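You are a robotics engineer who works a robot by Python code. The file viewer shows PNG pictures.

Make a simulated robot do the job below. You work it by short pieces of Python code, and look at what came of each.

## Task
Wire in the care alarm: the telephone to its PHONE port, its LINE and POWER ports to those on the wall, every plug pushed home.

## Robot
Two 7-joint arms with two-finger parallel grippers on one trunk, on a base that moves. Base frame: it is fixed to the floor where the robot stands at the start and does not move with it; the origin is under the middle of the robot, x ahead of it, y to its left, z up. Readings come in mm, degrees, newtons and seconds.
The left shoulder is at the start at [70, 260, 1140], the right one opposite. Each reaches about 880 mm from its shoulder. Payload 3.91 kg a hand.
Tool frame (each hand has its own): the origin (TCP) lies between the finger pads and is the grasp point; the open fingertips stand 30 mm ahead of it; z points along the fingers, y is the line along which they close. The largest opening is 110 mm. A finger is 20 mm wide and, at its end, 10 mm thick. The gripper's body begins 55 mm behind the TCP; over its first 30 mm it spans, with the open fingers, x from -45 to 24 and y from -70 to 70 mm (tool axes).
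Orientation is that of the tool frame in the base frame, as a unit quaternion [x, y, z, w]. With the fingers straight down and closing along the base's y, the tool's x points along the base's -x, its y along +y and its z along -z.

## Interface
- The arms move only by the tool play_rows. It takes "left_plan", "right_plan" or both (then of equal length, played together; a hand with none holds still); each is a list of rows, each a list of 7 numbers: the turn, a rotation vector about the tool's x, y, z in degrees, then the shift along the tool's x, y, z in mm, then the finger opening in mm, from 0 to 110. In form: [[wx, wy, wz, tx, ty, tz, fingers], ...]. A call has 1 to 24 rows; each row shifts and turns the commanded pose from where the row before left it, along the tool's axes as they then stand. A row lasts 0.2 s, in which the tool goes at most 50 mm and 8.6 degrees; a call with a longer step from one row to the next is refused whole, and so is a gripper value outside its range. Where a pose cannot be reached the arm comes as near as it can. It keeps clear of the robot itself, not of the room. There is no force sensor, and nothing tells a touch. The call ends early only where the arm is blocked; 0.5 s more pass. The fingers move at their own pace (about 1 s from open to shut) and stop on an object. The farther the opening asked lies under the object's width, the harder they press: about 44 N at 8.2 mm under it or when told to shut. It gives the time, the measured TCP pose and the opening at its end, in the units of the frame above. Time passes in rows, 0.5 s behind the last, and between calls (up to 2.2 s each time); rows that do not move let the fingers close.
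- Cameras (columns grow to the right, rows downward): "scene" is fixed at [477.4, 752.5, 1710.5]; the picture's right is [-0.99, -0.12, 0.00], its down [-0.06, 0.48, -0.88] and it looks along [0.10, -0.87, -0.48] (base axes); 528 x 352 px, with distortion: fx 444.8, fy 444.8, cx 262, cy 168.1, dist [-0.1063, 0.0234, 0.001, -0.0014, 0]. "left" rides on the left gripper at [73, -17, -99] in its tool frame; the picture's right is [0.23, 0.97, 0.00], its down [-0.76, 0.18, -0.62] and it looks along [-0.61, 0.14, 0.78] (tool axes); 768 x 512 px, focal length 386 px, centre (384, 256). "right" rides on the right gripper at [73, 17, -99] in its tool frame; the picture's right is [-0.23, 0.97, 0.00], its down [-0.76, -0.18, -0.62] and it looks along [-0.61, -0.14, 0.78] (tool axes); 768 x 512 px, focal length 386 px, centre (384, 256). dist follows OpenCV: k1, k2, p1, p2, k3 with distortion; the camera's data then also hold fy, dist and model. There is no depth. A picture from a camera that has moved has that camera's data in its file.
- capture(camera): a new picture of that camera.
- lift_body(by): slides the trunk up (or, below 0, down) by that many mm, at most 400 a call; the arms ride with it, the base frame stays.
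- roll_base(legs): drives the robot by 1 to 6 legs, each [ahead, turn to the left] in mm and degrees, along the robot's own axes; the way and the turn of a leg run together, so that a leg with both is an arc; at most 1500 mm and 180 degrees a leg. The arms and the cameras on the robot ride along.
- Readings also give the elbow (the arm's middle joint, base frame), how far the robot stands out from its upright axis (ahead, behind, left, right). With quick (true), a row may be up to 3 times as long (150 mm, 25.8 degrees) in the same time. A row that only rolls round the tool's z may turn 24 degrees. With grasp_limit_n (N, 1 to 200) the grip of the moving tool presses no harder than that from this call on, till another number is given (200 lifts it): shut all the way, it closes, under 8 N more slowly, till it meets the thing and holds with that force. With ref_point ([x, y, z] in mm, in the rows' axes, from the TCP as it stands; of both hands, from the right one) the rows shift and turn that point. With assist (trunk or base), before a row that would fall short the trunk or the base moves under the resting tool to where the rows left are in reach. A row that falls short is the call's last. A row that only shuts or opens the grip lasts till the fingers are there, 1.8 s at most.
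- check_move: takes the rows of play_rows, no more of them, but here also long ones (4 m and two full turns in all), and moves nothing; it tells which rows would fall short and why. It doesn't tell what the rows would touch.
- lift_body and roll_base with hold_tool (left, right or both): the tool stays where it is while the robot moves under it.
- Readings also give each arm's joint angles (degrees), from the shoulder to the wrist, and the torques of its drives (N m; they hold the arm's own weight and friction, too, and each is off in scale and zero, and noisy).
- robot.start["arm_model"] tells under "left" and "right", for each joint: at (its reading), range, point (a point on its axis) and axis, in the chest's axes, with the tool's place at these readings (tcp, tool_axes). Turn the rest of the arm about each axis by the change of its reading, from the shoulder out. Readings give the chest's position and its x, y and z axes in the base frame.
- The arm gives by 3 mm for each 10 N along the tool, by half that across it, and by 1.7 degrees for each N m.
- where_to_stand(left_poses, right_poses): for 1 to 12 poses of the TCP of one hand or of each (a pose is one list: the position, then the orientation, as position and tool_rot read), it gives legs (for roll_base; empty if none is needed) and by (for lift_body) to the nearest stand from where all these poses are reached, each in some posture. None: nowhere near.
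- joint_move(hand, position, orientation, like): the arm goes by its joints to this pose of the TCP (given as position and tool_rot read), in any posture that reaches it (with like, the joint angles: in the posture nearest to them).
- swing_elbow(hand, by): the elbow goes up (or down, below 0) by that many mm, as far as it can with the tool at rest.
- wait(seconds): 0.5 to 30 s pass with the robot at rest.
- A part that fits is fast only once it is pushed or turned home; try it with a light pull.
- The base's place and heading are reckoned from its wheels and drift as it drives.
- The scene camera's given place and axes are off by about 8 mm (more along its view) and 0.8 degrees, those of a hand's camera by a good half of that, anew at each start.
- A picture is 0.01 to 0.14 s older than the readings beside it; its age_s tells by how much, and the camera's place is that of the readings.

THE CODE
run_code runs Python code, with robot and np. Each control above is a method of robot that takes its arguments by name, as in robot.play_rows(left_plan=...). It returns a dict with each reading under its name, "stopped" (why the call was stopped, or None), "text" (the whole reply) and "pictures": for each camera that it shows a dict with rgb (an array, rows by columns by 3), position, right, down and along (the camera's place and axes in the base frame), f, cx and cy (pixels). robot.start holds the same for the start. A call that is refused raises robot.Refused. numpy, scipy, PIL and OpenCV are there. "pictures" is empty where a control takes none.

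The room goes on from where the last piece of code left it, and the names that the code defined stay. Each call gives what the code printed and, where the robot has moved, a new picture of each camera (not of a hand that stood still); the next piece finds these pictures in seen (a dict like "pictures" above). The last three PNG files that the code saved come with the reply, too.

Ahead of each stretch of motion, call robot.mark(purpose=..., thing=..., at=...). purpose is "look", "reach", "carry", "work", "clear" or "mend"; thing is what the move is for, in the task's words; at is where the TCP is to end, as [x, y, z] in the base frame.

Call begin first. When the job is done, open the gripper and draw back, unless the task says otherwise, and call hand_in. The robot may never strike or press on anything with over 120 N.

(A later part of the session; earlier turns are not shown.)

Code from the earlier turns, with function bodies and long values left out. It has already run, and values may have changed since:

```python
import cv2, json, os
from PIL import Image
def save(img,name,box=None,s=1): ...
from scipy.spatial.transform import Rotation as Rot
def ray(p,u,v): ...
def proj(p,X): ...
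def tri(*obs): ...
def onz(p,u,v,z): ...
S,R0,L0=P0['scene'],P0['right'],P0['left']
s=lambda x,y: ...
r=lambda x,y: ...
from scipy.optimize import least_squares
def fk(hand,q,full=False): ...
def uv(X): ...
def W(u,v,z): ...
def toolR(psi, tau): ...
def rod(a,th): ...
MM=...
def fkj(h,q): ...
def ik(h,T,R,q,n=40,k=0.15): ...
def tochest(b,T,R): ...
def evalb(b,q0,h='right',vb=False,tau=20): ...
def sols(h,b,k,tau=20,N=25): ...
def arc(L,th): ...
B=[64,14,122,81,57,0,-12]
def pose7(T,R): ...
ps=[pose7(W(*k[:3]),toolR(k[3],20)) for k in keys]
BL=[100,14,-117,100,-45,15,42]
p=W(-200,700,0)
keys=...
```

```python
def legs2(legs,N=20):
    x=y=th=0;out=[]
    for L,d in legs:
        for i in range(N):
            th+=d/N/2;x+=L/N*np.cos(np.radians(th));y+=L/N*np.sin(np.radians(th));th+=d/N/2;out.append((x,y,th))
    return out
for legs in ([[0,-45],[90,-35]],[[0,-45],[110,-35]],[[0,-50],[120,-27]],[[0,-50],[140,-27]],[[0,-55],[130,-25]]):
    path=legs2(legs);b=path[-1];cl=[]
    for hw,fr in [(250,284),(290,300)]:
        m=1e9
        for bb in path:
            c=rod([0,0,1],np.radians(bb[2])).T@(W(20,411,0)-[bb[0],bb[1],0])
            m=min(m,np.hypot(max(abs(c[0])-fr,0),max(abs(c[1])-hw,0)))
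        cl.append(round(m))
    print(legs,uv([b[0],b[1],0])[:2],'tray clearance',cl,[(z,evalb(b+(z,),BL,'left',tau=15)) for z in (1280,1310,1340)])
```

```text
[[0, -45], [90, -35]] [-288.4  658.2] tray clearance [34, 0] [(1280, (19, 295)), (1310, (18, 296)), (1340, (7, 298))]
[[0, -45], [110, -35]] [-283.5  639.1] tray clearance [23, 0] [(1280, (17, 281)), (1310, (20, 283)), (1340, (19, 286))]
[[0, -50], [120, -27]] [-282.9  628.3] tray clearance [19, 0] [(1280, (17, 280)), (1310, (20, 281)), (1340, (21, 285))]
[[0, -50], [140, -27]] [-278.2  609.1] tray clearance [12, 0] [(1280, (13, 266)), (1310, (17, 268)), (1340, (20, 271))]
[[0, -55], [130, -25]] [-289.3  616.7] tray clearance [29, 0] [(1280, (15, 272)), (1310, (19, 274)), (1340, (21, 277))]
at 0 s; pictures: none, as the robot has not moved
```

```python
robot.mark(purpose='reach',thing='telephone plug',at=[float(x) for x in W(200,150,1000)])
r1=robot.roll_base(legs=[[0,-60],[110,-20]]);print(r1['text'])
if not r1['stopped']:
    r1=robot.lift_body(by=170);print(r1['text'])
```

```text
time: 4.6
left_position: [68.1, -417.0, 1199.5]
left_tool_rot: [0.655, 0.755, 0.001, -0.001]
left_grip_width: 110.1
left_joint angles: [139.4, 1.6, -79.1, 106.0, -83.7, 50.3, -157.6]
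left_joint torques: [15.25, 4.87, 4.68, -4.09, 0.03, 0.11, -0.06]
left_elbow: [318.2, -375.6, 1432.9]
right_position: [-360.6, -497.0, 1205.0]
right_tool_rot: [0.655, 0.755, 0.002, 0.0]
right_grip_width: 110.0
right_joint angles: [4.1, 143.1, 14.1, 114.9, -76.0, 54.5, 127.2]
right_joint torques: [5.46, 11.03, 4.23, -6.1, -0.07, 0.17, -0.04]
right_elbow: [-430.1, -249.5, 1448.9]
trunk travel left (down, up): [-650.0, 290.0]
robot x, y, heading: [31.0, -101.8, -81.9]
stands out: [392.0, 284.0, 323.0, 563.0]
chest position: [33.8, -103.6, 1139.5]
chest axes: [[0.141, -0.99, -0.0009], [0.99, 0.141, 0.0007], [-0.0006, -0.0009, 1.0]]
time: 7.2
left_position: [67.6, -418.5, 1369.0]
left_tool_rot: [0.655, 0.755, 0.0, 0.0]
left_grip_width: 110.1
left_joint angles: [139.4, 1.6, -79.1, 106.1, -83.5, 50.2, -157.5]
left_joint torques: [16.09, 4.89, 4.69, -4.17, -0.05, 0.13, -0.09]
left_elbow: [314.6, -377.9, 1605.0]
right_position: [-361.0, -497.1, 1374.9]
right_tool_rot: [0.655, 0.755, 0.002, 0.0]
right_grip_width: 110.0
right_joint angles: [4.0, 143.0, 14.1, 115.0, -75.9, 54.4, 127.3]
right_joint torques: [6.29, 11.3, 4.34, -5.66, -0.09, 0.14, -0.08]
right_elbow: [-430.9, -251.2, 1619.5]
trunk travel left (down, up): [-820.0, 120.0]
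robot x, y, heading: [31.0, -101.7, -81.9]
stands out: [392.0, 284.0, 323.0, 563.0]
chest position: [33.3, -103.0, 1309.7]
chest axes: [[0.1409, -0.99, -0.0004], [0.99, 0.1409, 0.0004], [-0.0004, -0.0005, 1.0]]
at 7 s; pictures: scene, right, left
```

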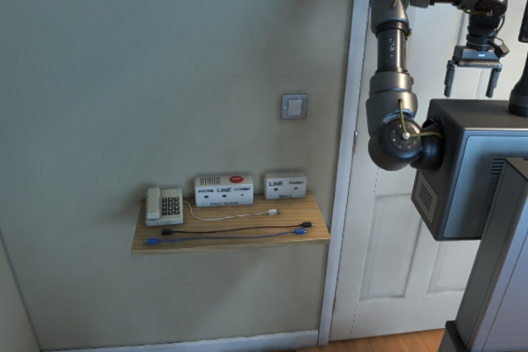

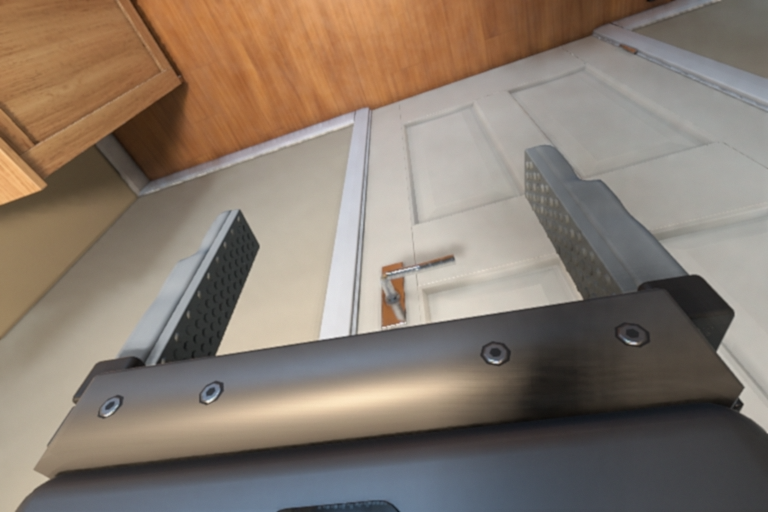

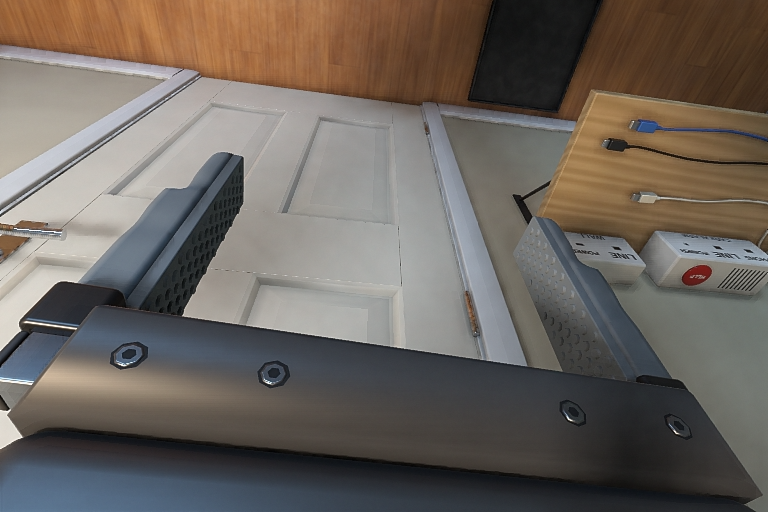

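```python
L1=seen['left'];PICS={'L0':L0,'L1':L1}
save(L1['rgb'],'a.png',(560,80,768,310),5)
for n,u,v in [('white',648,198),('black',618,145),('blue',647,126),('corner',593,91)]: print(n,uv(onz(L1,u,v,857)))
def TF(F,R): return np.array(F)-30*R[:,2]
Rg=toolR(-160,15);Fg=W(165,139,855);T1=TF(Fg,Rg)-170*Rg[:,2]
b=(33.3,-103,-81.9,1309.7)
q1,err,mg,pts=ik('left',*tochest(b,T1,Rg),[74,44,-106,70,-49,14,36]);print(q1,err,mg,T1)
q0=np.array(r1['left_joint angles']);Rb=rod([0,0,1],np.radians(b[2]));cb=np.array([b[0],b[1],b[3]])
for a in np.linspace(0,1,9):
    T,R,J,pts=fkj('left',q0+(q1-q0)*a);print(uv(Rb@T+cb),uv(Rb@pts[3]+cb),uv(Rb@pts[5]+cb))
```

```text
white [172.1 116.5 857. ]
black [ 67.2 201.6 857. ]
blue [ 96.6 237.7 857. ]
corner [-13.8 275.3 857. ]
[ 112.    74.6 -120.7   88.7  -74.    19.5   26.4] 1.0662693247879655e-10 9.959066249226012 [ 648.1 -464.7 1048.2]
[-339.   322.4 1369. ] [ -88.3  304.6 1601.4] [-338.8  322.6 1559. ]
[-306.1  254.8 1371.7] [ -30.2  281.6 1583.3] [-283.6  252.6 1560.4]
[-258.   190.2 1361.5] [  28.   267.  1557.7] [-217.3  189.2 1547.1]
[-195.8  133.8 1337. ] [  84.7  261.8 1526.1] [-141.9  136.7 1519.1]
[-121.6   91.1 1298.2] [ 138.5  267.  1490.2] [ -60.    99.  1477.7]
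[ -38.9   67.3 1246.5] [ 188.   282.9 1451.9] [  25.2   79.6 1425. ]
[  48.4   66.7 1184.8] [ 231.8  309.3 1413.2] [ 110.3   81.1 1363.8]
[ 135.2   92.3 1117. ] [ 268.8  345.7 1376.1] [ 191.6  105.  1298. ]
[ 216.4  145.3 1048.2] [ 297.9  390.9 1342.4] [ 265.2  151.4 1231.7]
at 7 s; pictures: a.png
```

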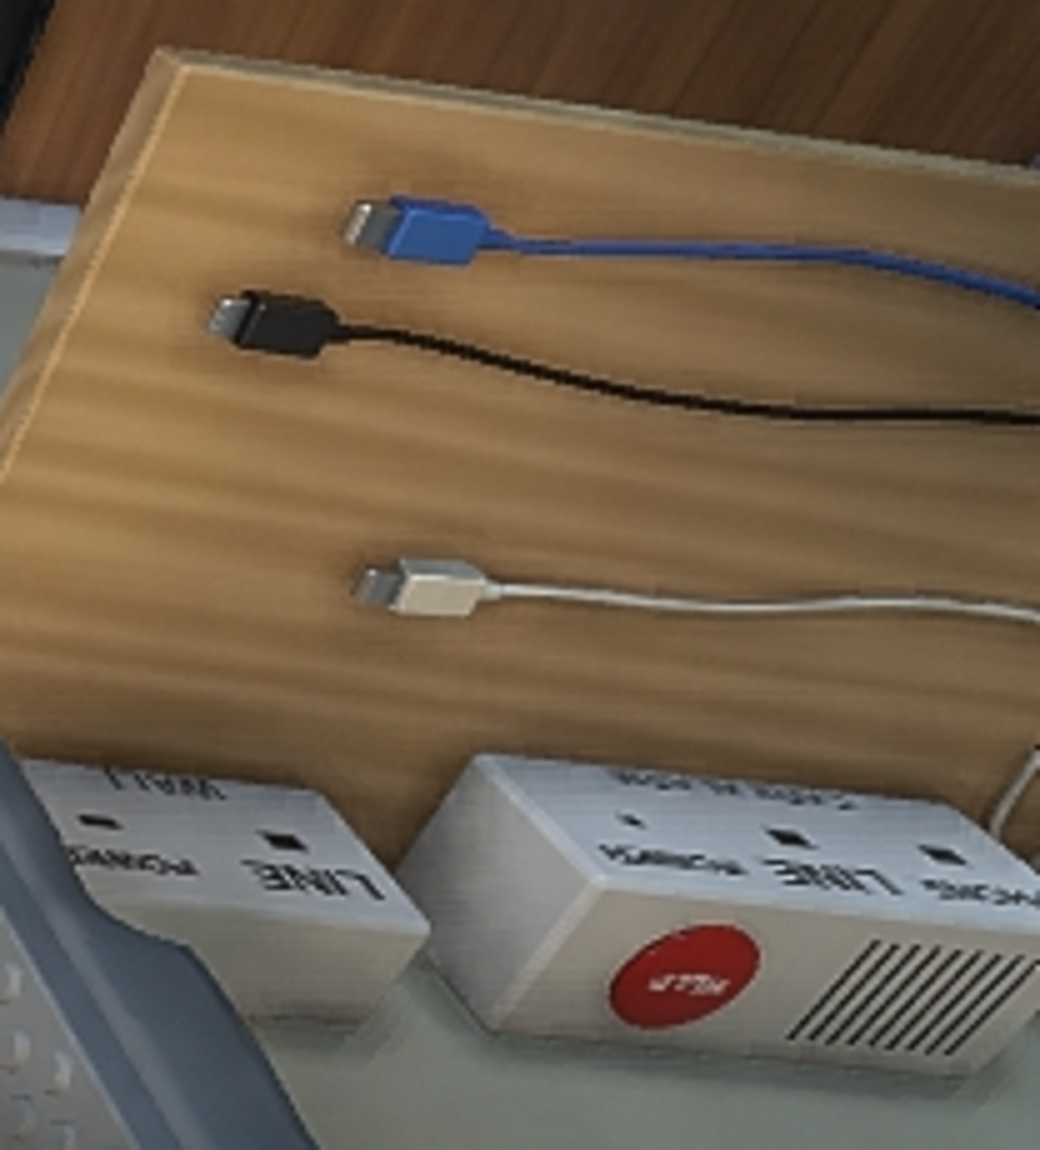

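```python
for (U,V,Z,psi,ta) in [(250,280,1040,-135,15),(260,300,1040,-130,15),(280,300,1030,-125,10),(250,330,1050,-125,15)]:
    R_=toolR(psi,ta);T1=W(U,V,Z)
    q1,err,mg,pts=ik('left',*tochest(b,T1,R_),[74,44,-106,70,-49,14,36]);print((U,V,Z,psi),q1,round(err,1),mg)
    print('  minV',[uv(Rb@fkj('left',q0+(q1-q0)*a)[0]+cb)[1].round() for a in np.linspace(0,1,9)])
    cam=dict(position=T1+R_@[73,-17,-99],right=R_@[.23,.97,0],down=R_@[-.76,.18,-.62],along=R_@[-.61,.14,.78],f=386,cx=384,cy=256)
    print('  ',[proj(cam,W(*p)).round() for p in [(172,116,857),(385,50,895),(320,50,895),(260,55,895),(140,30,895),(70,35,895),(67,201,857)]])
```

```text
(250, 280, 1040, -135) [ 18.7 109.3 -46.3 114.3 -46.5  15.4  54.5] 0.0 29.74599641437844
  minV [np.float64(322.0), np.float64(269.0), np.float64(213.0), np.float64(166.0), np.float64(141.0), np.float64(146.0), np.float64(180.0), np.float64(231.0), np.float64(280.0)]
   [array([459., 211.]), array([788., 156.]), array([674., 202.]), array([590., 233.]), array([485., 293.]), array([431., 311.]), array([322., 215.])]
(260, 300, 1040, -130) [ 24.9 111.7 -54.9 115.9 -43.8  14.5  57.4] 0.0 28.134484962845818
  minV [np.float64(322.0), np.float64(266.0), np.float64(210.0), np.float64(164.0), np.float64(142.0), np.float64(149.0), np.float64(186.0), np.float64(242.0), np.float64(300.0)]
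   [array([445., 229.]), array([736., 203.]), array([639., 236.]), array([564., 258.]), array([464., 306.]), array([412., 320.]), array([313., 224.])]
(280, 300, 1030, -125) [ 17.7 111.3 -50.2 113.6 -45.   11.8  61.8] 0.0 30.373852524460276
  minV [np.float64(322.0), np.float64(265.0), np.float64(207.0), np.float64(159.0), np.float64(136.0), np.float64(146.0), np.float64(187.0), np.float64(245.0), np.float64(300.0)]
   [array([406., 266.]), array([670., 256.]), array([586., 282.]), array([518., 300.]), array([423., 343.]), array([371., 356.]), array([275., 256.])]
(250, 330, 1050, -125) [ 31.4 116.1 -62.4 122.4 -41.8  11.9  62.8] 0.0 21.63316485217908
  minV [np.float64(322.0), np.float64(264.0), np.float64(209.0), np.float64(168.0), np.float64(151.0), np.float64(164.0), np.float64(205.0), np.float64(266.0), np.float64(330.0)]
   [array([450., 236.]), array([713., 229.]), array([627., 253.]), array([559., 269.]), array([460., 309.]), array([408., 320.]), array([324., 224.])]
at 7 s; pictures: none, as the robot has not moved
```

```python
R_=toolR(-132,15);T1=W(255,300,1035)
Tc,Rc=tochest(b,T1,R_);lo,hi=MM['left']['rg'].T
res=[]
for j2 in range(0,131,13):
    f=lambda q:np.r_[(fkj('left',q)[0]-Tc),Rot.from_matrix(Rc@fkj('left',q)[1].T).as_rotvec()*300,(q[1]-j2)*2]
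    for s0 in ([100,j2,-120,110,-50,15,40],[60,j2,-90,110,-50,15,60]):
        o=least_squares(f,s0,bounds=(lo,hi))
        if o.cost<1:
            q1=o.x;path=[fkj('left',q0+(q1-q0)*a) for a in np.linspace(0,1,13)]
            print(q1,'minV',round(min(uv(Rb@p[0]+cb)[1] for p in path)),round(min(uv(Rb@p[3][5]+cb)[1] for p in path)),'elbow',uv(Rb@path[-1][3][3]+cb));break
```

```text
[ 86.4 104.1 -91.  114.2 -74.    8.6  50.7] minV 121 134 elbow [ 330.6  574.2 1313.1]
[  6.2 117.  -49.5 116.8 -28.6  15.6  58.9] minV 147 109 elbow [ 298.4  510.7 1461.6]
[-21.2 130.  -50.9 117.2   3.9  16.7  65.7] minV 153 106 elbow [ 247.9  419.  1512.1]
at 7 s; pictures: none, as the robot has not moved
```

```python
def nullsols(T1,R_,j1s=(60,75,90,105,120)):
    Tc,Rc=tochest(b,T1,R_);out=[]
    for j1 in j1s:
        f=lambda q:np.r_[(fkj('left',q)[0]-Tc),Rot.from_matrix(Rc@fkj('left',q)[1].T).as_rotvec()*300,(q[0]-j1)*2]
        o=least_squares(f,[j1,70,-100,100,-50,15,50],bounds=(lo,hi))
        if o.cost<1:
            q1=o.x;path=[fkj('left',q0+(q1-q0)*a) for a in np.linspace(0,1,13)]
            print('  ',q1,'minV',round(min(uv(Rb@p[0]+cb)[1] for p in path)),round(min(uv(Rb@p[3][5]+cb)[1] for p in path)),'elbow',uv(Rb@path[-1][3][3]+cb));out.append(q1)
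    return out
for U,V,Z,psi in [(250,270,985,-135),(240,300,975,-130),(250,240,985,-140)]:
    print(U,V,Z,psi);R_=toolR(psi,15);T1=W(U,V,Z);nullsols(T1,R_)
    cam=dict(position=T1+R_@[73,-17,-99],right=R_@[.23,.97,0],down=R_@[-.76,.18,-.62],along=R_@[-.61,.14,.78],f=386,cx=384,cy=256)
    print('  ',[proj(cam,W(*p)).round() for p in [(172,116,857),(385,50,895),(320,50,895),(260,55,895),(140,30,895),(70,35,895),(67,201,857)]])
```

```text
250 270 985 -135
   [ 60.   97.8 -79.9 108.6 -58.9   7.6  48.1] minV 109 105 elbow [ 331.1  527.2 1324.8]
   [ 75.   97.6 -92.2 108.3 -62.1   6.8  47.4] minV 103 109 elbow [ 331.5  530.7 1313.5]
   [  90.    97.9 -104.5  108.   -65.3    5.9   46.6] minV 98 115 elbow [ 331.6  533.7 1301.9]
   [ 105.    98.6 -116.4  107.6  -68.9    4.9   45.8] minV 95 123 elbow [ 331.1  536.4 1288.8]
   [ 120.   100.1 -127.5  107.1  -73.3    3.5   44.9] minV 95 135 elbow [ 329.9  538.8 1272.3]
   [array([456., 251.]), array([841., 208.]), array([702., 254.]), array([604., 283.]), array([484., 337.]), array([426., 353.]), array([303., 254.])]
240 300 975 -130
   [ 60.  101.7 -85.5 114.8 -52.7   3.9  54.1] minV 120 114 elbow [ 330.9  550.6 1334.9]
   [ 75.  101.7 -96.5 114.6 -57.4   3.1  53.2] minV 114 118 elbow [ 331.4  557.6 1318.3]
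   [  90.   102.3 -107.3  114.2  -62.2    2.1   52.3] minV 108 125 elbow [ 331.2  563.6 1300.5]
   [ 105.   103.7 -117.5  113.8  -67.8    0.9   51.3] minV 105 134 elbow [ 329.8  568.8 1279.7]
   [ 120.   106.  -126.5  113.2  -74.6   -0.7   50.2] minV 105 147 elbow [ 326.5  572.8 1253.5]
   [array([467., 275.]), array([828., 264.]), array([701., 295.]), array([608., 315.]), array([486., 357.]), array([425., 368.]), array([316., 270.])]
250 240 985 -140
   [ 60.   92.7 -76.2 102.7 -63.9   9.   42.3] minV 98 95 elbow [ 328.9  497.7 1310.1]
   [ 75.   92.6 -90.2 102.5 -65.    8.6  42. ] minV 92 97 elbow [ 329.   498.7 1306.1]
   [  90.    92.7 -104.2  102.4  -66.2    8.2   41.7] minV 87 101 elbow [ 329.1  499.6 1302.1]
   [ 105.    93.  -118.1  102.2  -67.4    7.8   41.3] minV 84 108 elbow [ 329.1  500.6 1297.6]
   [ 120.    93.5 -131.7  102.   -69.1    7.2   40.9] minV 83 118 elbow [ 329.   501.7 1291.7]
   [array([449., 232.]), array([882., 145.]), array([719., 214.]), array([610., 255.]), array([489., 323.]), array([430., 344.]), array([293., 245.])]
at 7 s; pictures: none, as the robot has not moved
```

```python
from scipy.interpolate import PchipInterpolator
def meas(r,h='left'): return np.array(r[h+'_position'],float),Rot.from_quat(r[h+'_tool_rot']).as_matrix()
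def mkrows(T0,R0_,poses):
    rows=[]
    for T,R,g in poses:
        rows.append([float(x) for x in np.r_[np.degrees(Rot.from_matrix(R0_.T@R).as_rotvec()),R0_.T@(T-T0),g]]);T0,R0_=T,R
    return rows
def path(wps,N,ts=None,ease=.5):
    # wps rows: x,y,z (TCP), psi, tau, grip
    wps=np.array(wps,float)
    if ts is None:
        d=np.maximum(np.linalg.norm(np.diff(wps[:,:3],axis=0),axis=1)/40,np.abs(np.diff(wps[:,3]))/8)+1e-3;ts=np.r_[0,np.cumsum(d)]/d.sum()
    f=PchipInterpolator(ts,wps);s_=np.arange(1,N+1)/N;s_=s_-ease*np.sin(2*np.pi*s_)/(2*np.pi)
    return [(w[:3],toolR(w[3],w[4]),w[5]) for w in f(s_)]
T0,R0c=meas(r1)
psi0=np.degrees(np.arctan2(-R0c[1,0],-R0c[0,0]));print(psi0)
wp=[np.r_[T0,psi0,0,110],np.r_[W(-60,245,1190),psi0+150,3,85],np.r_[W(250,265,990),222,15,60]]
ps=path(wp,42,ease=.1)
rows=mkrows(T0,R0c,ps);a=np.array(rows);print(np.linalg.norm(a[:,:3],axis=1).max(),np.linalg.norm(a[:,3:6],axis=1).max())
q=q0.copy()
for i,(T,R,g) in enumerate(ps):
    q,err,mg,pts=ik('left',*tochest(b,T,R),q,8,k=.05)
    if i%3==2: print(uv(T),q,round(err,1),uv(Rb@pts[3]+cb))
print(robot.check_move(left_plan=mkrows(T0,R0c,ps[1::2]))['text'])
```

```text
-81.88652427741025
7.961533785433517 18.315294346031507
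[-303.   308.7 1346.5] [ 148.2    8.3  -96.3  115.4  -60.6   51.9 -132.2] 0.0 [ -41.1  340.7 1630.1]
[-266.2  297.2 1323.2] [ 146.8   13.2  -99.1  121.9  -59.4   48.2 -112.6] 0.0 [  -9.   330.6 1621.2]
[-227.7  286.2 1298.8] [ 145.1   18.2 -102.   127.6  -59.6   44.2  -93.7] 0.0 [  22.5  321.2 1608.8]
[-187.3  275.5 1272.9] [ 143.6   23.1 -106.   132.4  -60.3   40.2  -75.2] 0.0 [  54.   314.6 1594.3]
[-145.   264.9 1245.6] [ 142.1   28.2 -111.2  136.   -61.5   35.9  -57.5] 0.0 [  86.2  310.1 1576.8]
[-101.1  254.5 1217. ] [ 140.3   33.9 -116.9  137.9  -63.4   31.6  -41. ] 0.0 [ 120.4  307.5 1554.2]
[ -56.3  244.2 1187.6] [ 137.8   40.4 -122.2  137.8  -66.4   27.2  -26. ] 0.0 [ 157.9  308.3 1524.6]
[ -10.8  237.1 1157.7] [ 134.9   48.  -126.3  136.   -70.    23.3  -12.4] 0.0 [ 198.2  316.9 1488.3]
[  35.1  235.1 1128. ] [ 132.    56.8 -128.8  132.9  -73.8   19.8   -0.3] 0.0 [ 238.8  336.8 1447.4]
[  80.4  237.  1098.8] [ 129.    66.3 -129.5  128.5  -77.3   16.7   10. ] 0.0 [ 275.2  368.4 1404. ]
[ 124.6  241.8 1070.5] [ 125.1   76.  -127.4  123.3  -80.1   13.5   18.8] 0.0 [ 302.9  408.3 1360.7]
[ 167.4  248.5 1043.1] [ 117.5   84.9 -120.9  117.4  -81.    10.3   26.7] 0.0 [ 320.1  451.6 1323.4]
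[ 209.   256.4 1016.4] [ 104.4   91.9 -110.8  111.8  -76.9    7.9   34.5] 0.0 [ 328.2  492.9 1303.2]
[250. 265. 990.] [  89.9   96.9 -103.1  106.9  -66.9    7.1   43.8] 0.0 [ 331.3  527.2 1302.7]
every row is in reach
at 7 s; pictures: scene
```

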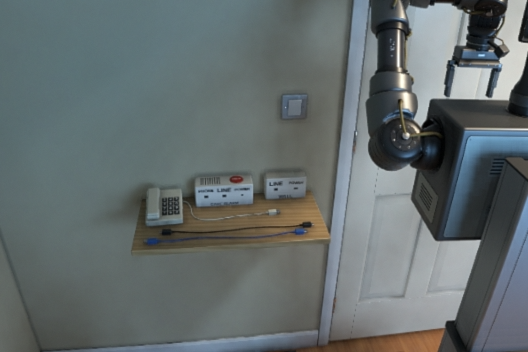

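```python
CMD=dict(T=T0,R=R0c,g=110);LOG={}
def run(poses,name=None,**kw):
    global last
    n=int(np.ceil(len(poses)/24));k=int(np.ceil(len(poses)/n))
    for i in range(0,len(poses),k):
        pp=poses[i:i+k]
        last=robot.play_rows(left_plan=mkrows(CMD['T'],CMD['R'],pp),**kw)
        CMD.update(T=np.array(pp[-1][0]),R=pp[-1][1],g=pp[-1][2])
        if last['stopped']: print('STOPPED',last['stopped'],last['text']);break
    T,R=meas(last)
    print('t',last['time'],'meas',uv(T),'err(tool)',np.round(R.T@(T-CMD['T']),2).tolist(),'rot',np.round(np.degrees(Rot.from_matrix(CMD['R'].T@R).as_rotvec()),2).tolist(),'grip',last['left_grip_width'],'\n  q',last['left_joint angles'],'tq',last['left_joint torques'],'chest',last['chest position'])
    if name: snap(name)
    return last
def snap(name):
    c=robot.capture(camera='left');p=c['pictures']['left'];PICS[name]=p
    LOG[name]=dict(r=last,c={k:v for k,v in c.items() if k!='pictures'},T=CMD['T'].copy(),R=CMD['R'].copy());return p
robot.mark(purpose='reach',thing='telephone plug',at=[float(x) for x in W(172,116,885)])
run(ps,'w1');print(LOG['w1']['c'].keys(),last['pictures'].keys(),last['text'])
```

```text
t 17.3 meas [252.2 266.4 991. ] err(tool) [2.24, -0.15, -1.64] rot [-0.0, -0.13, -0.21] grip 59.8 
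  q [110.5, 98.0, -119.7, 106.3, -71.5, 5.8, 42.7] tq [6.27, -7.49, 8.43, 0.19, 0.48, 0.1, -0.01] chest [33.2, -102.6, 1310.8]
dict_keys(['stopped', 'text', 'taken']) dict_keys([]) time: 17.3
left_position: [655.8, -338.7, 991.0]
left_tool_rot: [0.925, 0.357, -0.123, 0.047]
left_grip_width: 59.8
left_joint angles: [110.5, 98.0, -119.7, 106.3, -71.5, 5.8, 42.7]
left_joint torques: [6.27, -7.49, 8.43, 0.19, 0.48, 0.1, -0.01]
left_elbow: [675.0, -61.3, 1284.1]
right_position: [-360.5, -496.9, 1375.5]
right_tool_rot: [0.655, 0.755, 0.0, 0.0]
right_grip_width: 110.0
right_joint angles: [4.1, 143.0, 14.2, 114.9, -76.1, 54.5, 127.2]
right_joint torques: [5.82, 10.22, 4.54, -5.64, -0.04, 0.07, -0.03]
right_elbow: [-432.4, -246.2, 1617.9]
left joints allow a turn about the tool's z of: [210.0, -130.0]
trunk travel left (down, up): [-820.0, 120.0]
robot x, y, heading: [31.0, -101.7, -81.9]
stands out: [388.0, 284.0, 698.0, 562.0]
chest position: [33.2, -102.6, 1310.8]
chest axes: [[0.1409, -0.99, -0.0003], [0.99, 0.1409, 0.0002], [-0.0002, -0.0004, 1.0]]
at 17 s; pictures: scene, left
```

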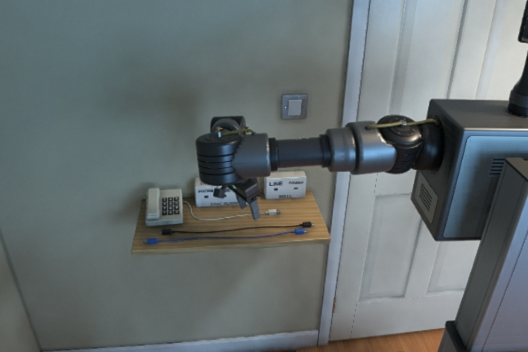

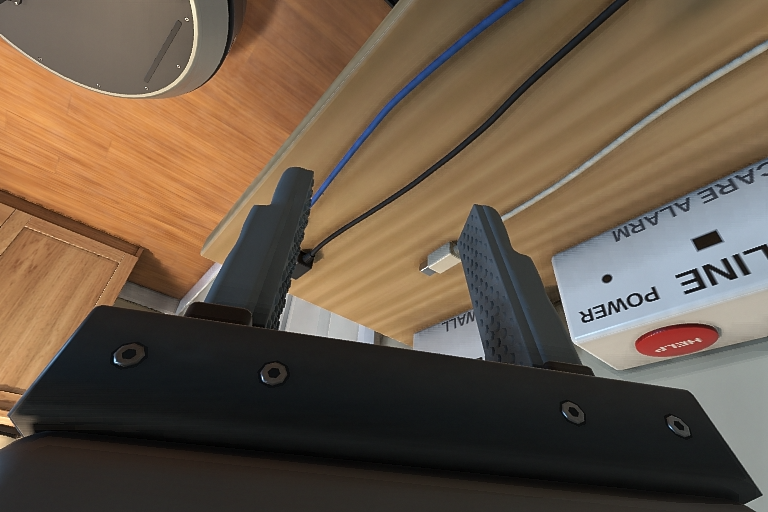

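```python
def crop(p,name,box,s,pts=None,grid=10,gain=1):
    img=p['rgb'] if isinstance(p,dict) else p
    if gain!=1: img=(255*(img/255.)**(1/gain)).astype(np.uint8)
    im=cv2.resize(img[box[1]:box[3],box[0]:box[2]],None,fx=s,fy=s,interpolation=cv2.INTER_CUBIC).copy()
    f=lambda u,v:(int(round((u-box[0]+.5)*s-.5)),int(round((v-box[1]+.5)*s-.5)))
    for u in range((box[0]+grid-1)//grid*grid,box[2],grid):
        x=f(u,0)[0];cv2.line(im,(x,0),(x,8),(255,255,0),1);cv2.putText(im,str(u),(x-12,20),0,.4,(255,255,0),1)
    for v in range((box[1]+grid-1)//grid*grid,box[3],grid):
        y=f(0,v)[1];cv2.line(im,(0,y),(8,y),(255,255,0),1);cv2.putText(im,str(v),(10,y+4),0,.4,(255,255,0),1)
    if pts is not None:
        for q in pts:
            q=np.array(q,float)
            if q.ndim==1: cv2.circle(im,f(*q),3,(255,0,0),1)
            else:
                for a_,b_ in zip(q[:-1],q[1:]): cv2.line(im,f(*a_),f(*b_),(255,0,0),1,cv2.LINE_AA)
    Image.fromarray(im).save(name)
    return lambda x,y:((x+.5)/s-.5+box[0],(y+.5)/s-.5+box[1])
w1=PICS['w1'];print({k:v for k,v in w1.items() if k!='rgb'})
ca=crop(w1,'a.png',(400,225,480,290),12)
cb_=crop(w1,'b.png',(530,150,768,380),4,grid=20)
T,R=meas(last);print(R.T@(w1['position']-T),[np.round(R.T@w1[k],4).tolist() for k in('right','down','along')])
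```

```text
{'position': array([ 715.3, -263.5, 1068.3]), 'right': array([ 0.8, -0.6, -0.1]), 'down': array([-0.3, -0.5,  0.8]), 'along': array([-0.5, -0.6, -0.6]), 'f': 386.1, 'cx': 384.0, 'cy': 256.0, 'age_s': 0.036}
[ 71.1 -15.8 -99.3] [[0.2259, 0.9742, -0.0005], [-0.7626, 0.1764, -0.6224], [-0.6062, 0.1409, 0.7827]]
at 17 s; pictures: a.png, b.png
```

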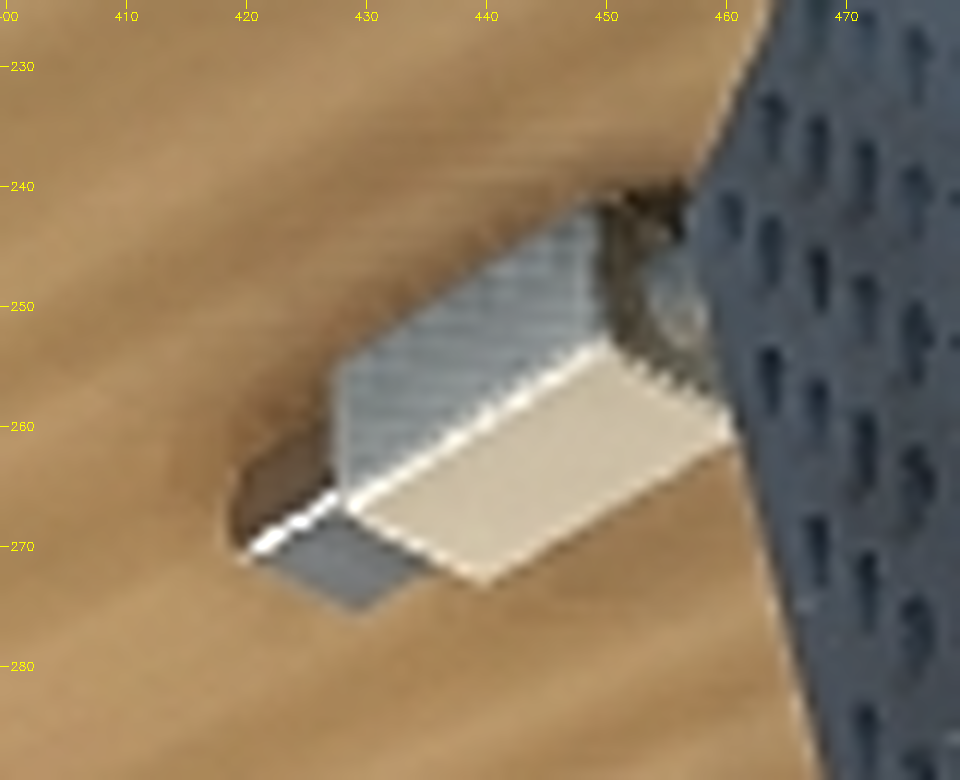

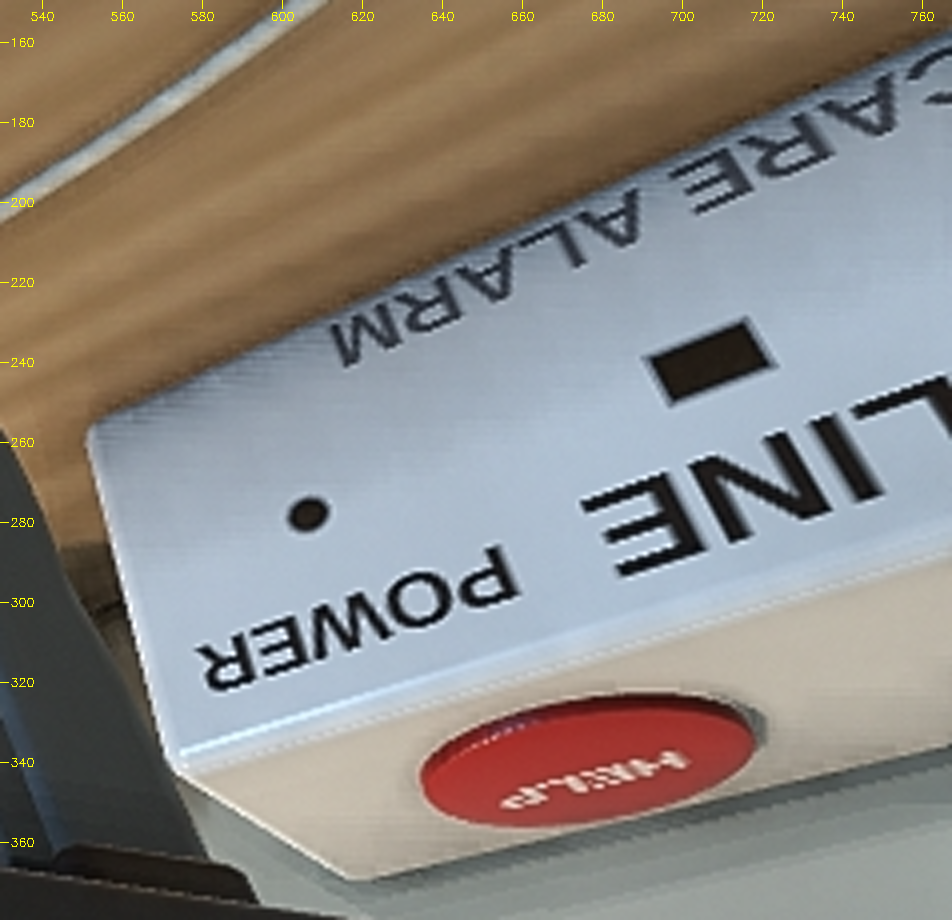

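```python
print(LOG['w1']['c'])
print({k:(np.round(v,4).tolist() if k!='rgb' and k!='model' else 0) for k,v in seen['left'].items()})
l1=lambda x,y:(L1,560+(x+.5)/5-.5,80+(y+.5)/5-.5)
for n,a_,b_ in [('top front V+',l1(405,580),(w1,*ca(343,508))),('top front V-',l1(392,613),(w1,*ca(485,585))),('top rear V+',l1(484,581),(w1,*ca(607,340))),('top rear V-',l1(472,617),(w1,*ca(742,432))),
   ('aPOWER',l1(630,821),(w1,*cb_(308,514))),('aLINE',l1(789,838),(w1,*cb_(709,362))),('alarm bot',l1(480,757),(w1,*cb_(90,428))),('alarm top',l1(600,882),(w1,*cb_(175,762))),('shelf',l1(180,65),(w1,203,253))]:
    X,e=tri(a_,b_);print(n,uv(X),e)
RC0=np.array([[0.2268,0.9739,0],[-0.7615,0.1773,-0.6234],[-0.6072,0.1414,0.7819]]).T;pc0=np.array([73,-17,-99.])
def camtool(pc=None,RC=None):
    pc=pc0 if pc is None else pc;RC=RC0 if RC is None else RC
    return dict(position=pc,right=RC[:,0],down=RC[:,1],along=RC[:,2],f=386.1,cx=384,cy=256)
def fingerlines(c,g):
    out=[]
    for sg in(-1,1):
        y=sg*g/2;y2=sg*(g/2+10)
        out.append(proj(c,np.array([[10,y,-30],[10,y,30],[-10,y,30],[-10,y,-30]])));out.append(proj(c,np.array([[10,y,30],[10,y2,30],[10,y2,10]])))
    return out
crop(w1,'a.png',(230,150,540,320),4,fingerlines(camtool(),59.8),20,gain=1.8)
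crop(L1,'b.png',(150,130,280,260),7,fingerlines(camtool(),110),10,gain=1.3)
crop(L1,'c.png',(490,200,620,330),7,fingerlines(camtool(),110),10,gain=1.3)
```

```text
{'stopped': None, 'text': 'taken', 'taken': ''}
{'position': [715.3, -263.5, 1068.3], 'right': [0.816, -0.5751, -0.0593], 'down': [-0.306, -0.5166, 0.7997], 'along': [-0.4905, -0.6343, -0.5975], 'f': 386.1, 'cx': 384.0, 'cy': 256.0, 'age_s': 0.036, 'rgb': 0}
top front V+ [142.2 126.2 874.7] [0.9, 0.9]
top front V- [144.2 113.5 875.8] [1.1, 1.1]
top rear V+ [169.3 129.7 875.5] [1.3, 1.3]
top rear V- [171.1 117.4 877.9] [0.8, 0.8]
aPOWER [254.1  58.8 904.3] [1.0, 1.0]
aLINE [315.5  60.7 905. ] [0.9, 0.9]
alarm bot [219.3  56.1 866. ] [0.4, 0.4]
alarm top [219.5  56.  941.6] [0.3, 0.3]
shelf [ -9.7 272.  859.2] [2.1, 2.1]
at 17 s; pictures: a.png, b.png, c.png
```

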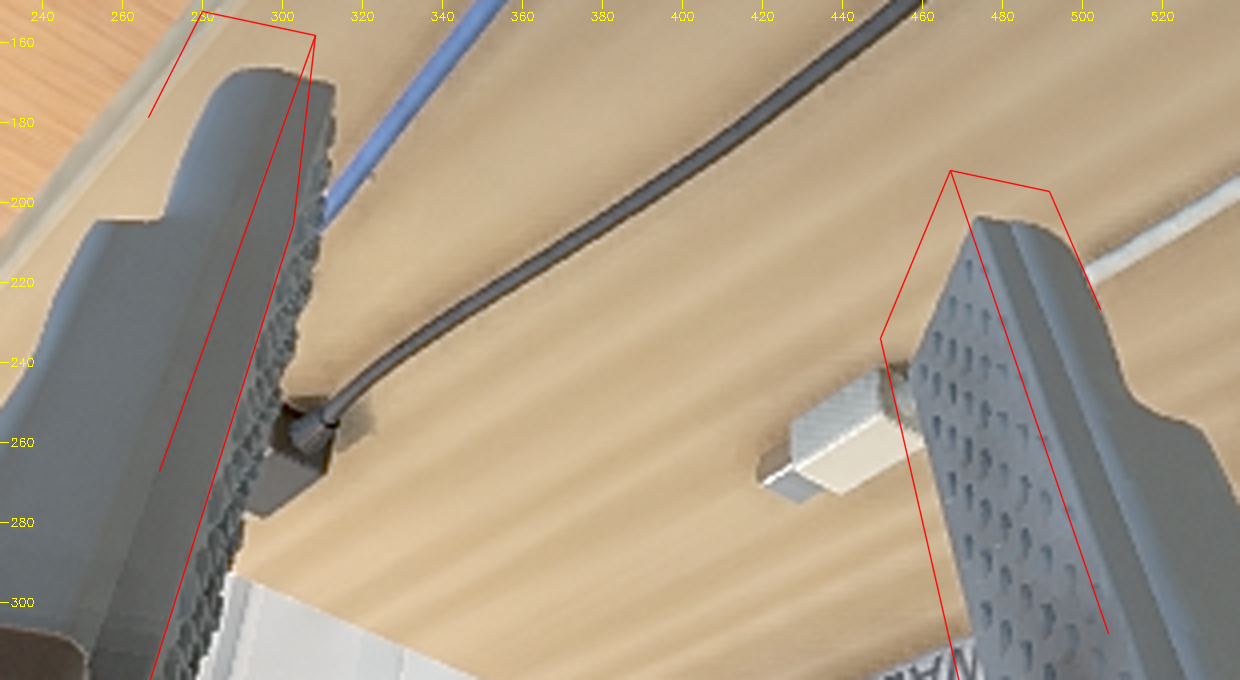

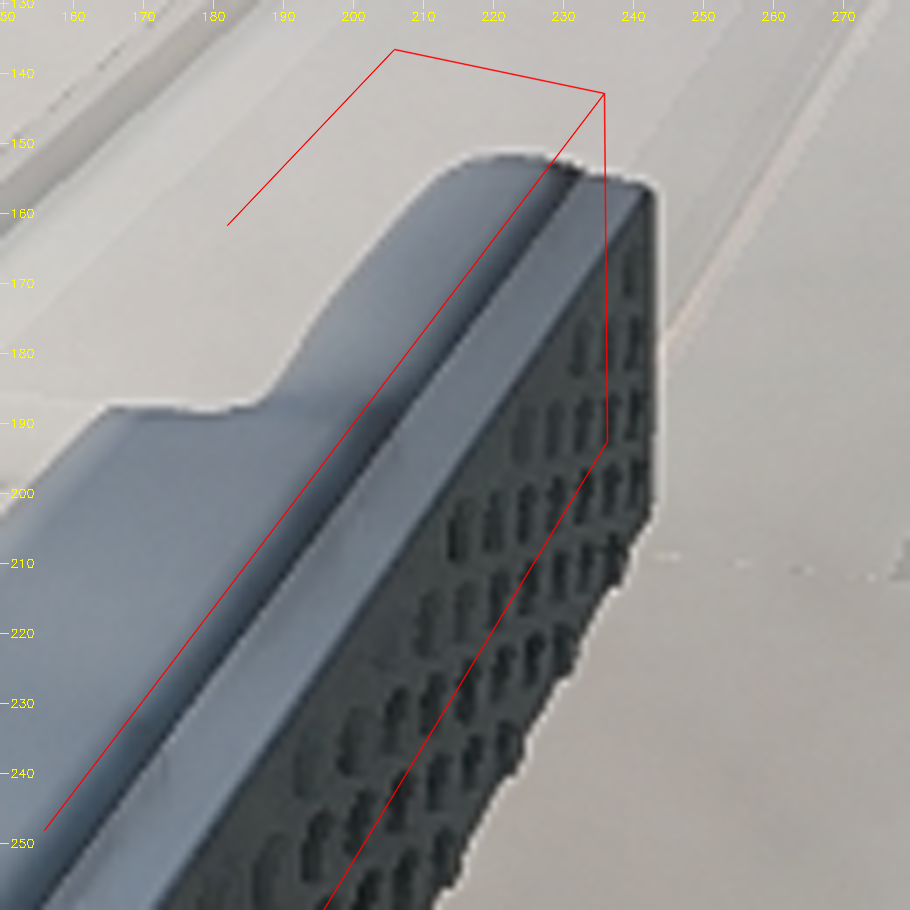

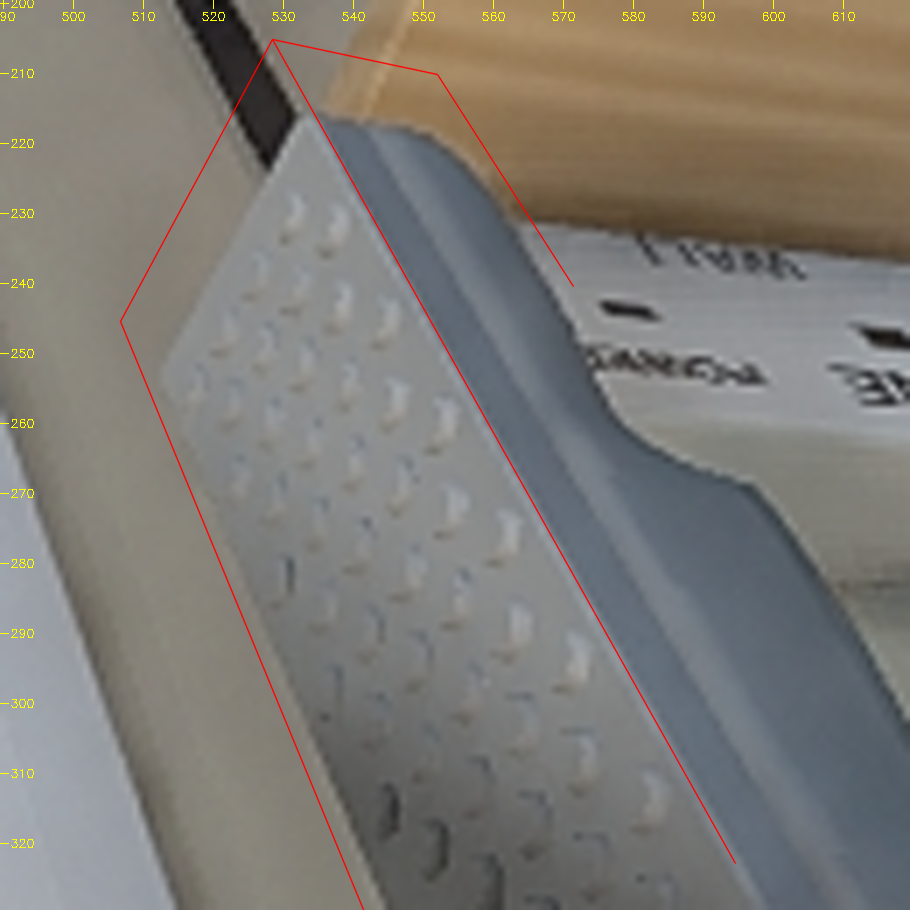

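```python
U_,_,V_=np.linalg.svd(RC0);RC0=U_@V_
def toolpose(p):
    Rc=np.stack([p['right'],p['down'],p['along']],1);u_,_,v_=np.linalg.svd(Rc);Rc=u_@v_
    R=Rc@RC0.T;return np.array(p['position'])-R@pc0,R
g7=lambda x,y,b0:((x+.5)/7-.5+b0[0],(y+.5)/7-.5+b0[1])
g4=lambda x,y:((x+.5)/4-.5+230,(y+.5)/4-.5+150)
PAD=[((1,-55.05),g7(653,187,(150,130))),((-1,-55.05),g7(654,512,(150,130))),((1,55.05),g7(304,112,(490,200))),((-1,55.05),g7(158,375,(490,200))),
     ((1,-29.9),g4(334,84)),((1,29.9),g4(975,216)),((-1,29.9),g4(911,370))]
PADL=[((1,-55.05),g7(153,908,(150,130))),((1,55.05),g7(755,908,(490,200))),((-1,55.05),g7(362,908,(490,200))),((1,29.9),g4(1130,678))]
OBS={} # point -> {view:(u,v)}
def ob(n,**kw): OBS.setdefault(n,{}).update({k:tuple(v[-2:]) for k,v in kw.items()})
ob('wtf+',L1=l1(405,580),w1=ca(343,508));ob('wtf-',L1=l1(392,613),w1=ca(485,585));ob('wtr+',L1=l1(484,581),w1=ca(607,340))
ob('aPOWER',L1=l1(630,821),w1=cb_(308,514));ob('aLINE',L1=l1(789,838),w1=cb_(709,362));ob('abot',L1=l1(480,757),w1=cb_(90,428));ob('atop',L1=l1(600,882),w1=cb_(175,762))
def mkcam(T,R,pc,RC):
    Rc=R@RC;return dict(position=T+R@pc,right=Rc[:,0],down=Rc[:,1],along=Rc[:,2],f=386.1,cx=384,cy=256)
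MOUNT=dict(pc=pc0.copy(),RC=RC0.copy(),w=10);CAM={};PTS={}
from scipy.sparse import lil_matrix
def BA(views=None,sp=.6,sr=.08,vb=True):
    views=views or sorted({v for o in OBS.values() for v in o});tp={v:toolpose(PICS[v]) for v in views}
    names=[n for n,o in OBS.items() if sum(v in views for v in o)>=2]
    c0={v:CAM.get(v) or mkcam(*tp[v],MOUNT['pc'],MOUNT['RC']) for v in views}
    X0=np.array([tri(*[(c0[v],*OBS[n][v]) for v in OBS[n] if v in views])[0] for n in names])
    idx={v:[i for i,n in enumerate(names) if v in OBS[n]] for v in views};uvs={v:np.array([OBS[names[i]][v] for i in idx[v]]).reshape(-1,2) for v in views}
    sg={v:np.array([.3 if names[i].startswith('s_') else .5 for i in idx[v]]) for v in views}
    nv=len(views)
    def unpack(x):
        pc=pc0+x[:3];RC=RC0@Rot.from_rotvec(np.radians(x[3:6])).as_matrix();cams={}
        for i,v in enumerate(views):
            d=x[7+6*i:13+6*i];cams[v]=mkcam(tp[v][0]+d[:3],Rot.from_rotvec(np.radians(d[3:])).as_matrix()@tp[v][1],pc,RC)
        return pc,RC,10+x[6],cams,X0+x[7+6*nv:].reshape(-1,3)
    def res(x):
        pc,RC,w,cams,X=unpack(x);c=camtool(pc,RC)
        r=[x[:3]/3.5,x[3:6]/.4,[x[6]/1]]
        for (sx,y),q in PAD: r.append((proj(c,[sx*w,y,30])-q)/.7)
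        for (sx,y),q in PADL:
            a_,b_=proj(c,np.array([[sx*w,y,30],[sx*w,y,-10]]));d=(b_-a_)/np.linalg.norm(b_-a_);r.append([(d[0]*(q[1]-a_[1])-d[1]*(q[0]-a_[0]))/1.])
        r.append((x[7:7+6*nv].reshape(-1,6)/np.array([sp]*3+[sr]*3)).ravel())
        for v in views: r.append(((proj(cams[v],X[idx[v]])-uvs[v])/sg[v][:,None]).ravel())
        return np.concatenate(r)
    n=7+6*nv+3*len(names);m=len(res(np.zeros(n)));sp_=lil_matrix((m,n));k=7+2*len(PAD)+len(PADL);sp_[:k,:7]=1
    for j in range(6*nv): sp_[k+j,7+j]=1
    k+=6*nv
    for i,v in enumerate(views):
        for j in idx[v]:
            sp_[k:k+2,:6]=1;sp_[k:k+2,7+6*i:13+6*i]=1;sp_[k:k+2,7+6*nv+3*j:10+6*nv+3*j]=1;k+=2
    from scipy.optimize._numdiff import approx_derivative,group_columns
    sp_=sp_.tocsr();gr=group_columns(sp_);x=np.zeros(n);k0=7+2*len(PAD)+len(PADL)+6*nv
    from scipy.sparse.linalg import spsolve
    from scipy.sparse import diags,identity
    for it in range(12):
        r=res(x);J=approx_derivative(res,x,abs_step=1e-4,method='2-point',sparsity=(sp_,gr));wt=np.ones(m);wt[k0:]=1/(1+(r[k0:]/2.5)**2) if it>2 else 1/np.sqrt(1+(r[k0:]/3)**2)
        H=J.T@diags(wt)@J+1e-6*identity(n);x=x-spsolve(H.tocsc(),J.T@(wt*r))
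    pc,RC,w,cams,X=unpack(x);MOUNT.update(pc=pc,RC=RC,w=w);CAM.update(cams);PTS.update(dict(zip(names,X)));r=res(x)
    if vb:
        C=np.linalg.inv(H.toarray());print('mount',np.round(x[:7],2).tolist(),'sd',np.round(np.sqrt(np.diag(C)[:7]),2).tolist(),'pad res',np.round(r[7:k0-6*nv],1).tolist(),'median res',np.median(np.abs(r[k0:])).round(2),'N',len(names))
        for i,v in enumerate(views): print('  ',v,np.round(x[7+6*i:13+6*i],2).tolist())
        for j,nm in enumerate(names):
            if not nm.startswith('s_'): print('  ',nm,uv(X[j]),np.round(np.sqrt(np.diag(C)[7+6*nv+3*j:10+6*nv+3*j]),1),[round(float(np.linalg.norm(proj(cams[v],X[j])-OBS[nm][v])),1) for v in OBS[nm] if v in views])
BA()
```

```text
mount [3.04, -2.48, 2.23, -0.11, -0.2, 0.14, -0.4] sd [0.35, 0.39, 0.4, 0.17, 0.15, 0.1, 0.11] pad res [-0.6, -0.5, -0.7, -0.3, 0.8, 0.1, 0.5, 0.6, 2.1, 0.1, -1.4, -0.7, -2.8, 0.9, 0.6, -0.8, 2.6, 0.0] median res 0.16 N 7
   L1 [0.02, 0.05, 0.05, 0.01, -0.02, 0.0]
   w1 [-0.02, -0.05, -0.05, -0.0, 0.01, 0.01]
   wtf+ [139.6 126.5 870.3] [1.3 1.5 1.3] [0.2, 0.1]
   wtf- [141.6 113.6 871.5] [1.3 1.5 1.4] [0.0, 0.0]
   wtr+ [167.1 129.6 871. ] [1.2 1.5 1.4] [0.2, 0.1]
   aPOWER [252.6  57.1 899.6] [0.9 2.  1.5] [0.4, 0.1]
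   aLINE [315.   58.3 899.8] [0.9 2.2 1.6] [0.4, 0.1]
   abot [217.2  55.3 860.9] [1.1 1.9 1.6] [0.4, 0.2]
   atop [217.4  55.1 937.4] [1.  1.9 1.2] [0.2, 0.1]
at 17 s; pictures: none, as the robot has not moved
```

```python
def hd(psi): return np.array([np.cos(np.radians(psi)),np.sin(np.radians(psi)),0])
def wp(F,psi,tau,g): return np.r_[np.array(F)-30*toolR(psi,tau)[:,2],psi,tau,g]
def cur():
    R=CMD['R'];psi=np.degrees(np.arctan2(R[1,1],R[0,1]))-90;psi=(psi+260)%360-260;tau=np.degrees(np.arctan2(R[:,2]@hd(psi),-R[2,2]))
    return np.r_[CMD['T'],psi,tau,CMD['g']]
Fg=W(156,121.7,864);Rg=toolR(-160.5,15)
print(cur())
run(path([cur(),wp(Fg-55*Rg[:,2],-160.5,15,44)],9,ease=.8),'w2')
T,R=toolpose(PICS['w2']);print('cam-derived err',R.T@(T-CMD['T']))
```

```text
[ 654.  -340.6  990.  -138.    15.    60. ]
t 19.6 meas [180.3 125.  946.2] err(tool) [2.46, -0.56, -0.76] rot [0.16, -0.14, 0.08] grip 45.1 
  q [96.3, 67.4, -123.6, 86.4, -54.5, 17.1, 32.0] tq [17.54, -2.16, 7.36, -0.93, 0.6, 0.23, -0.01] chest [33.6, -102.3, 1310.8]
cam-derived err [ 0.9 -0.5 -1.2]
at 20 s; pictures: scene, left
```

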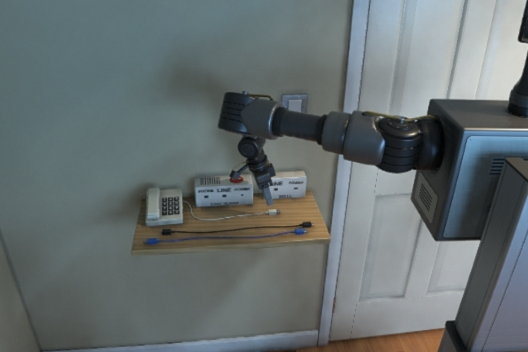

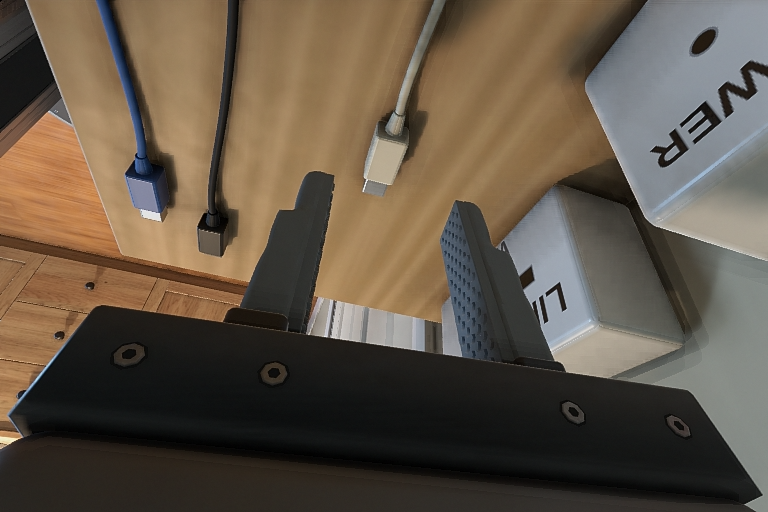

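```python
w2=PICS['w2']
c1=crop(w2,'a.png',(345,100,435,205),10)
c2=crop(w2,'b.png',(570,10,768,240),4,grid=20)
c3=crop(w2,'c.png',(110,140,250,270),7,gain=1.5)
```

```text
at 20 s; pictures: a.png, b.png, c.png
```

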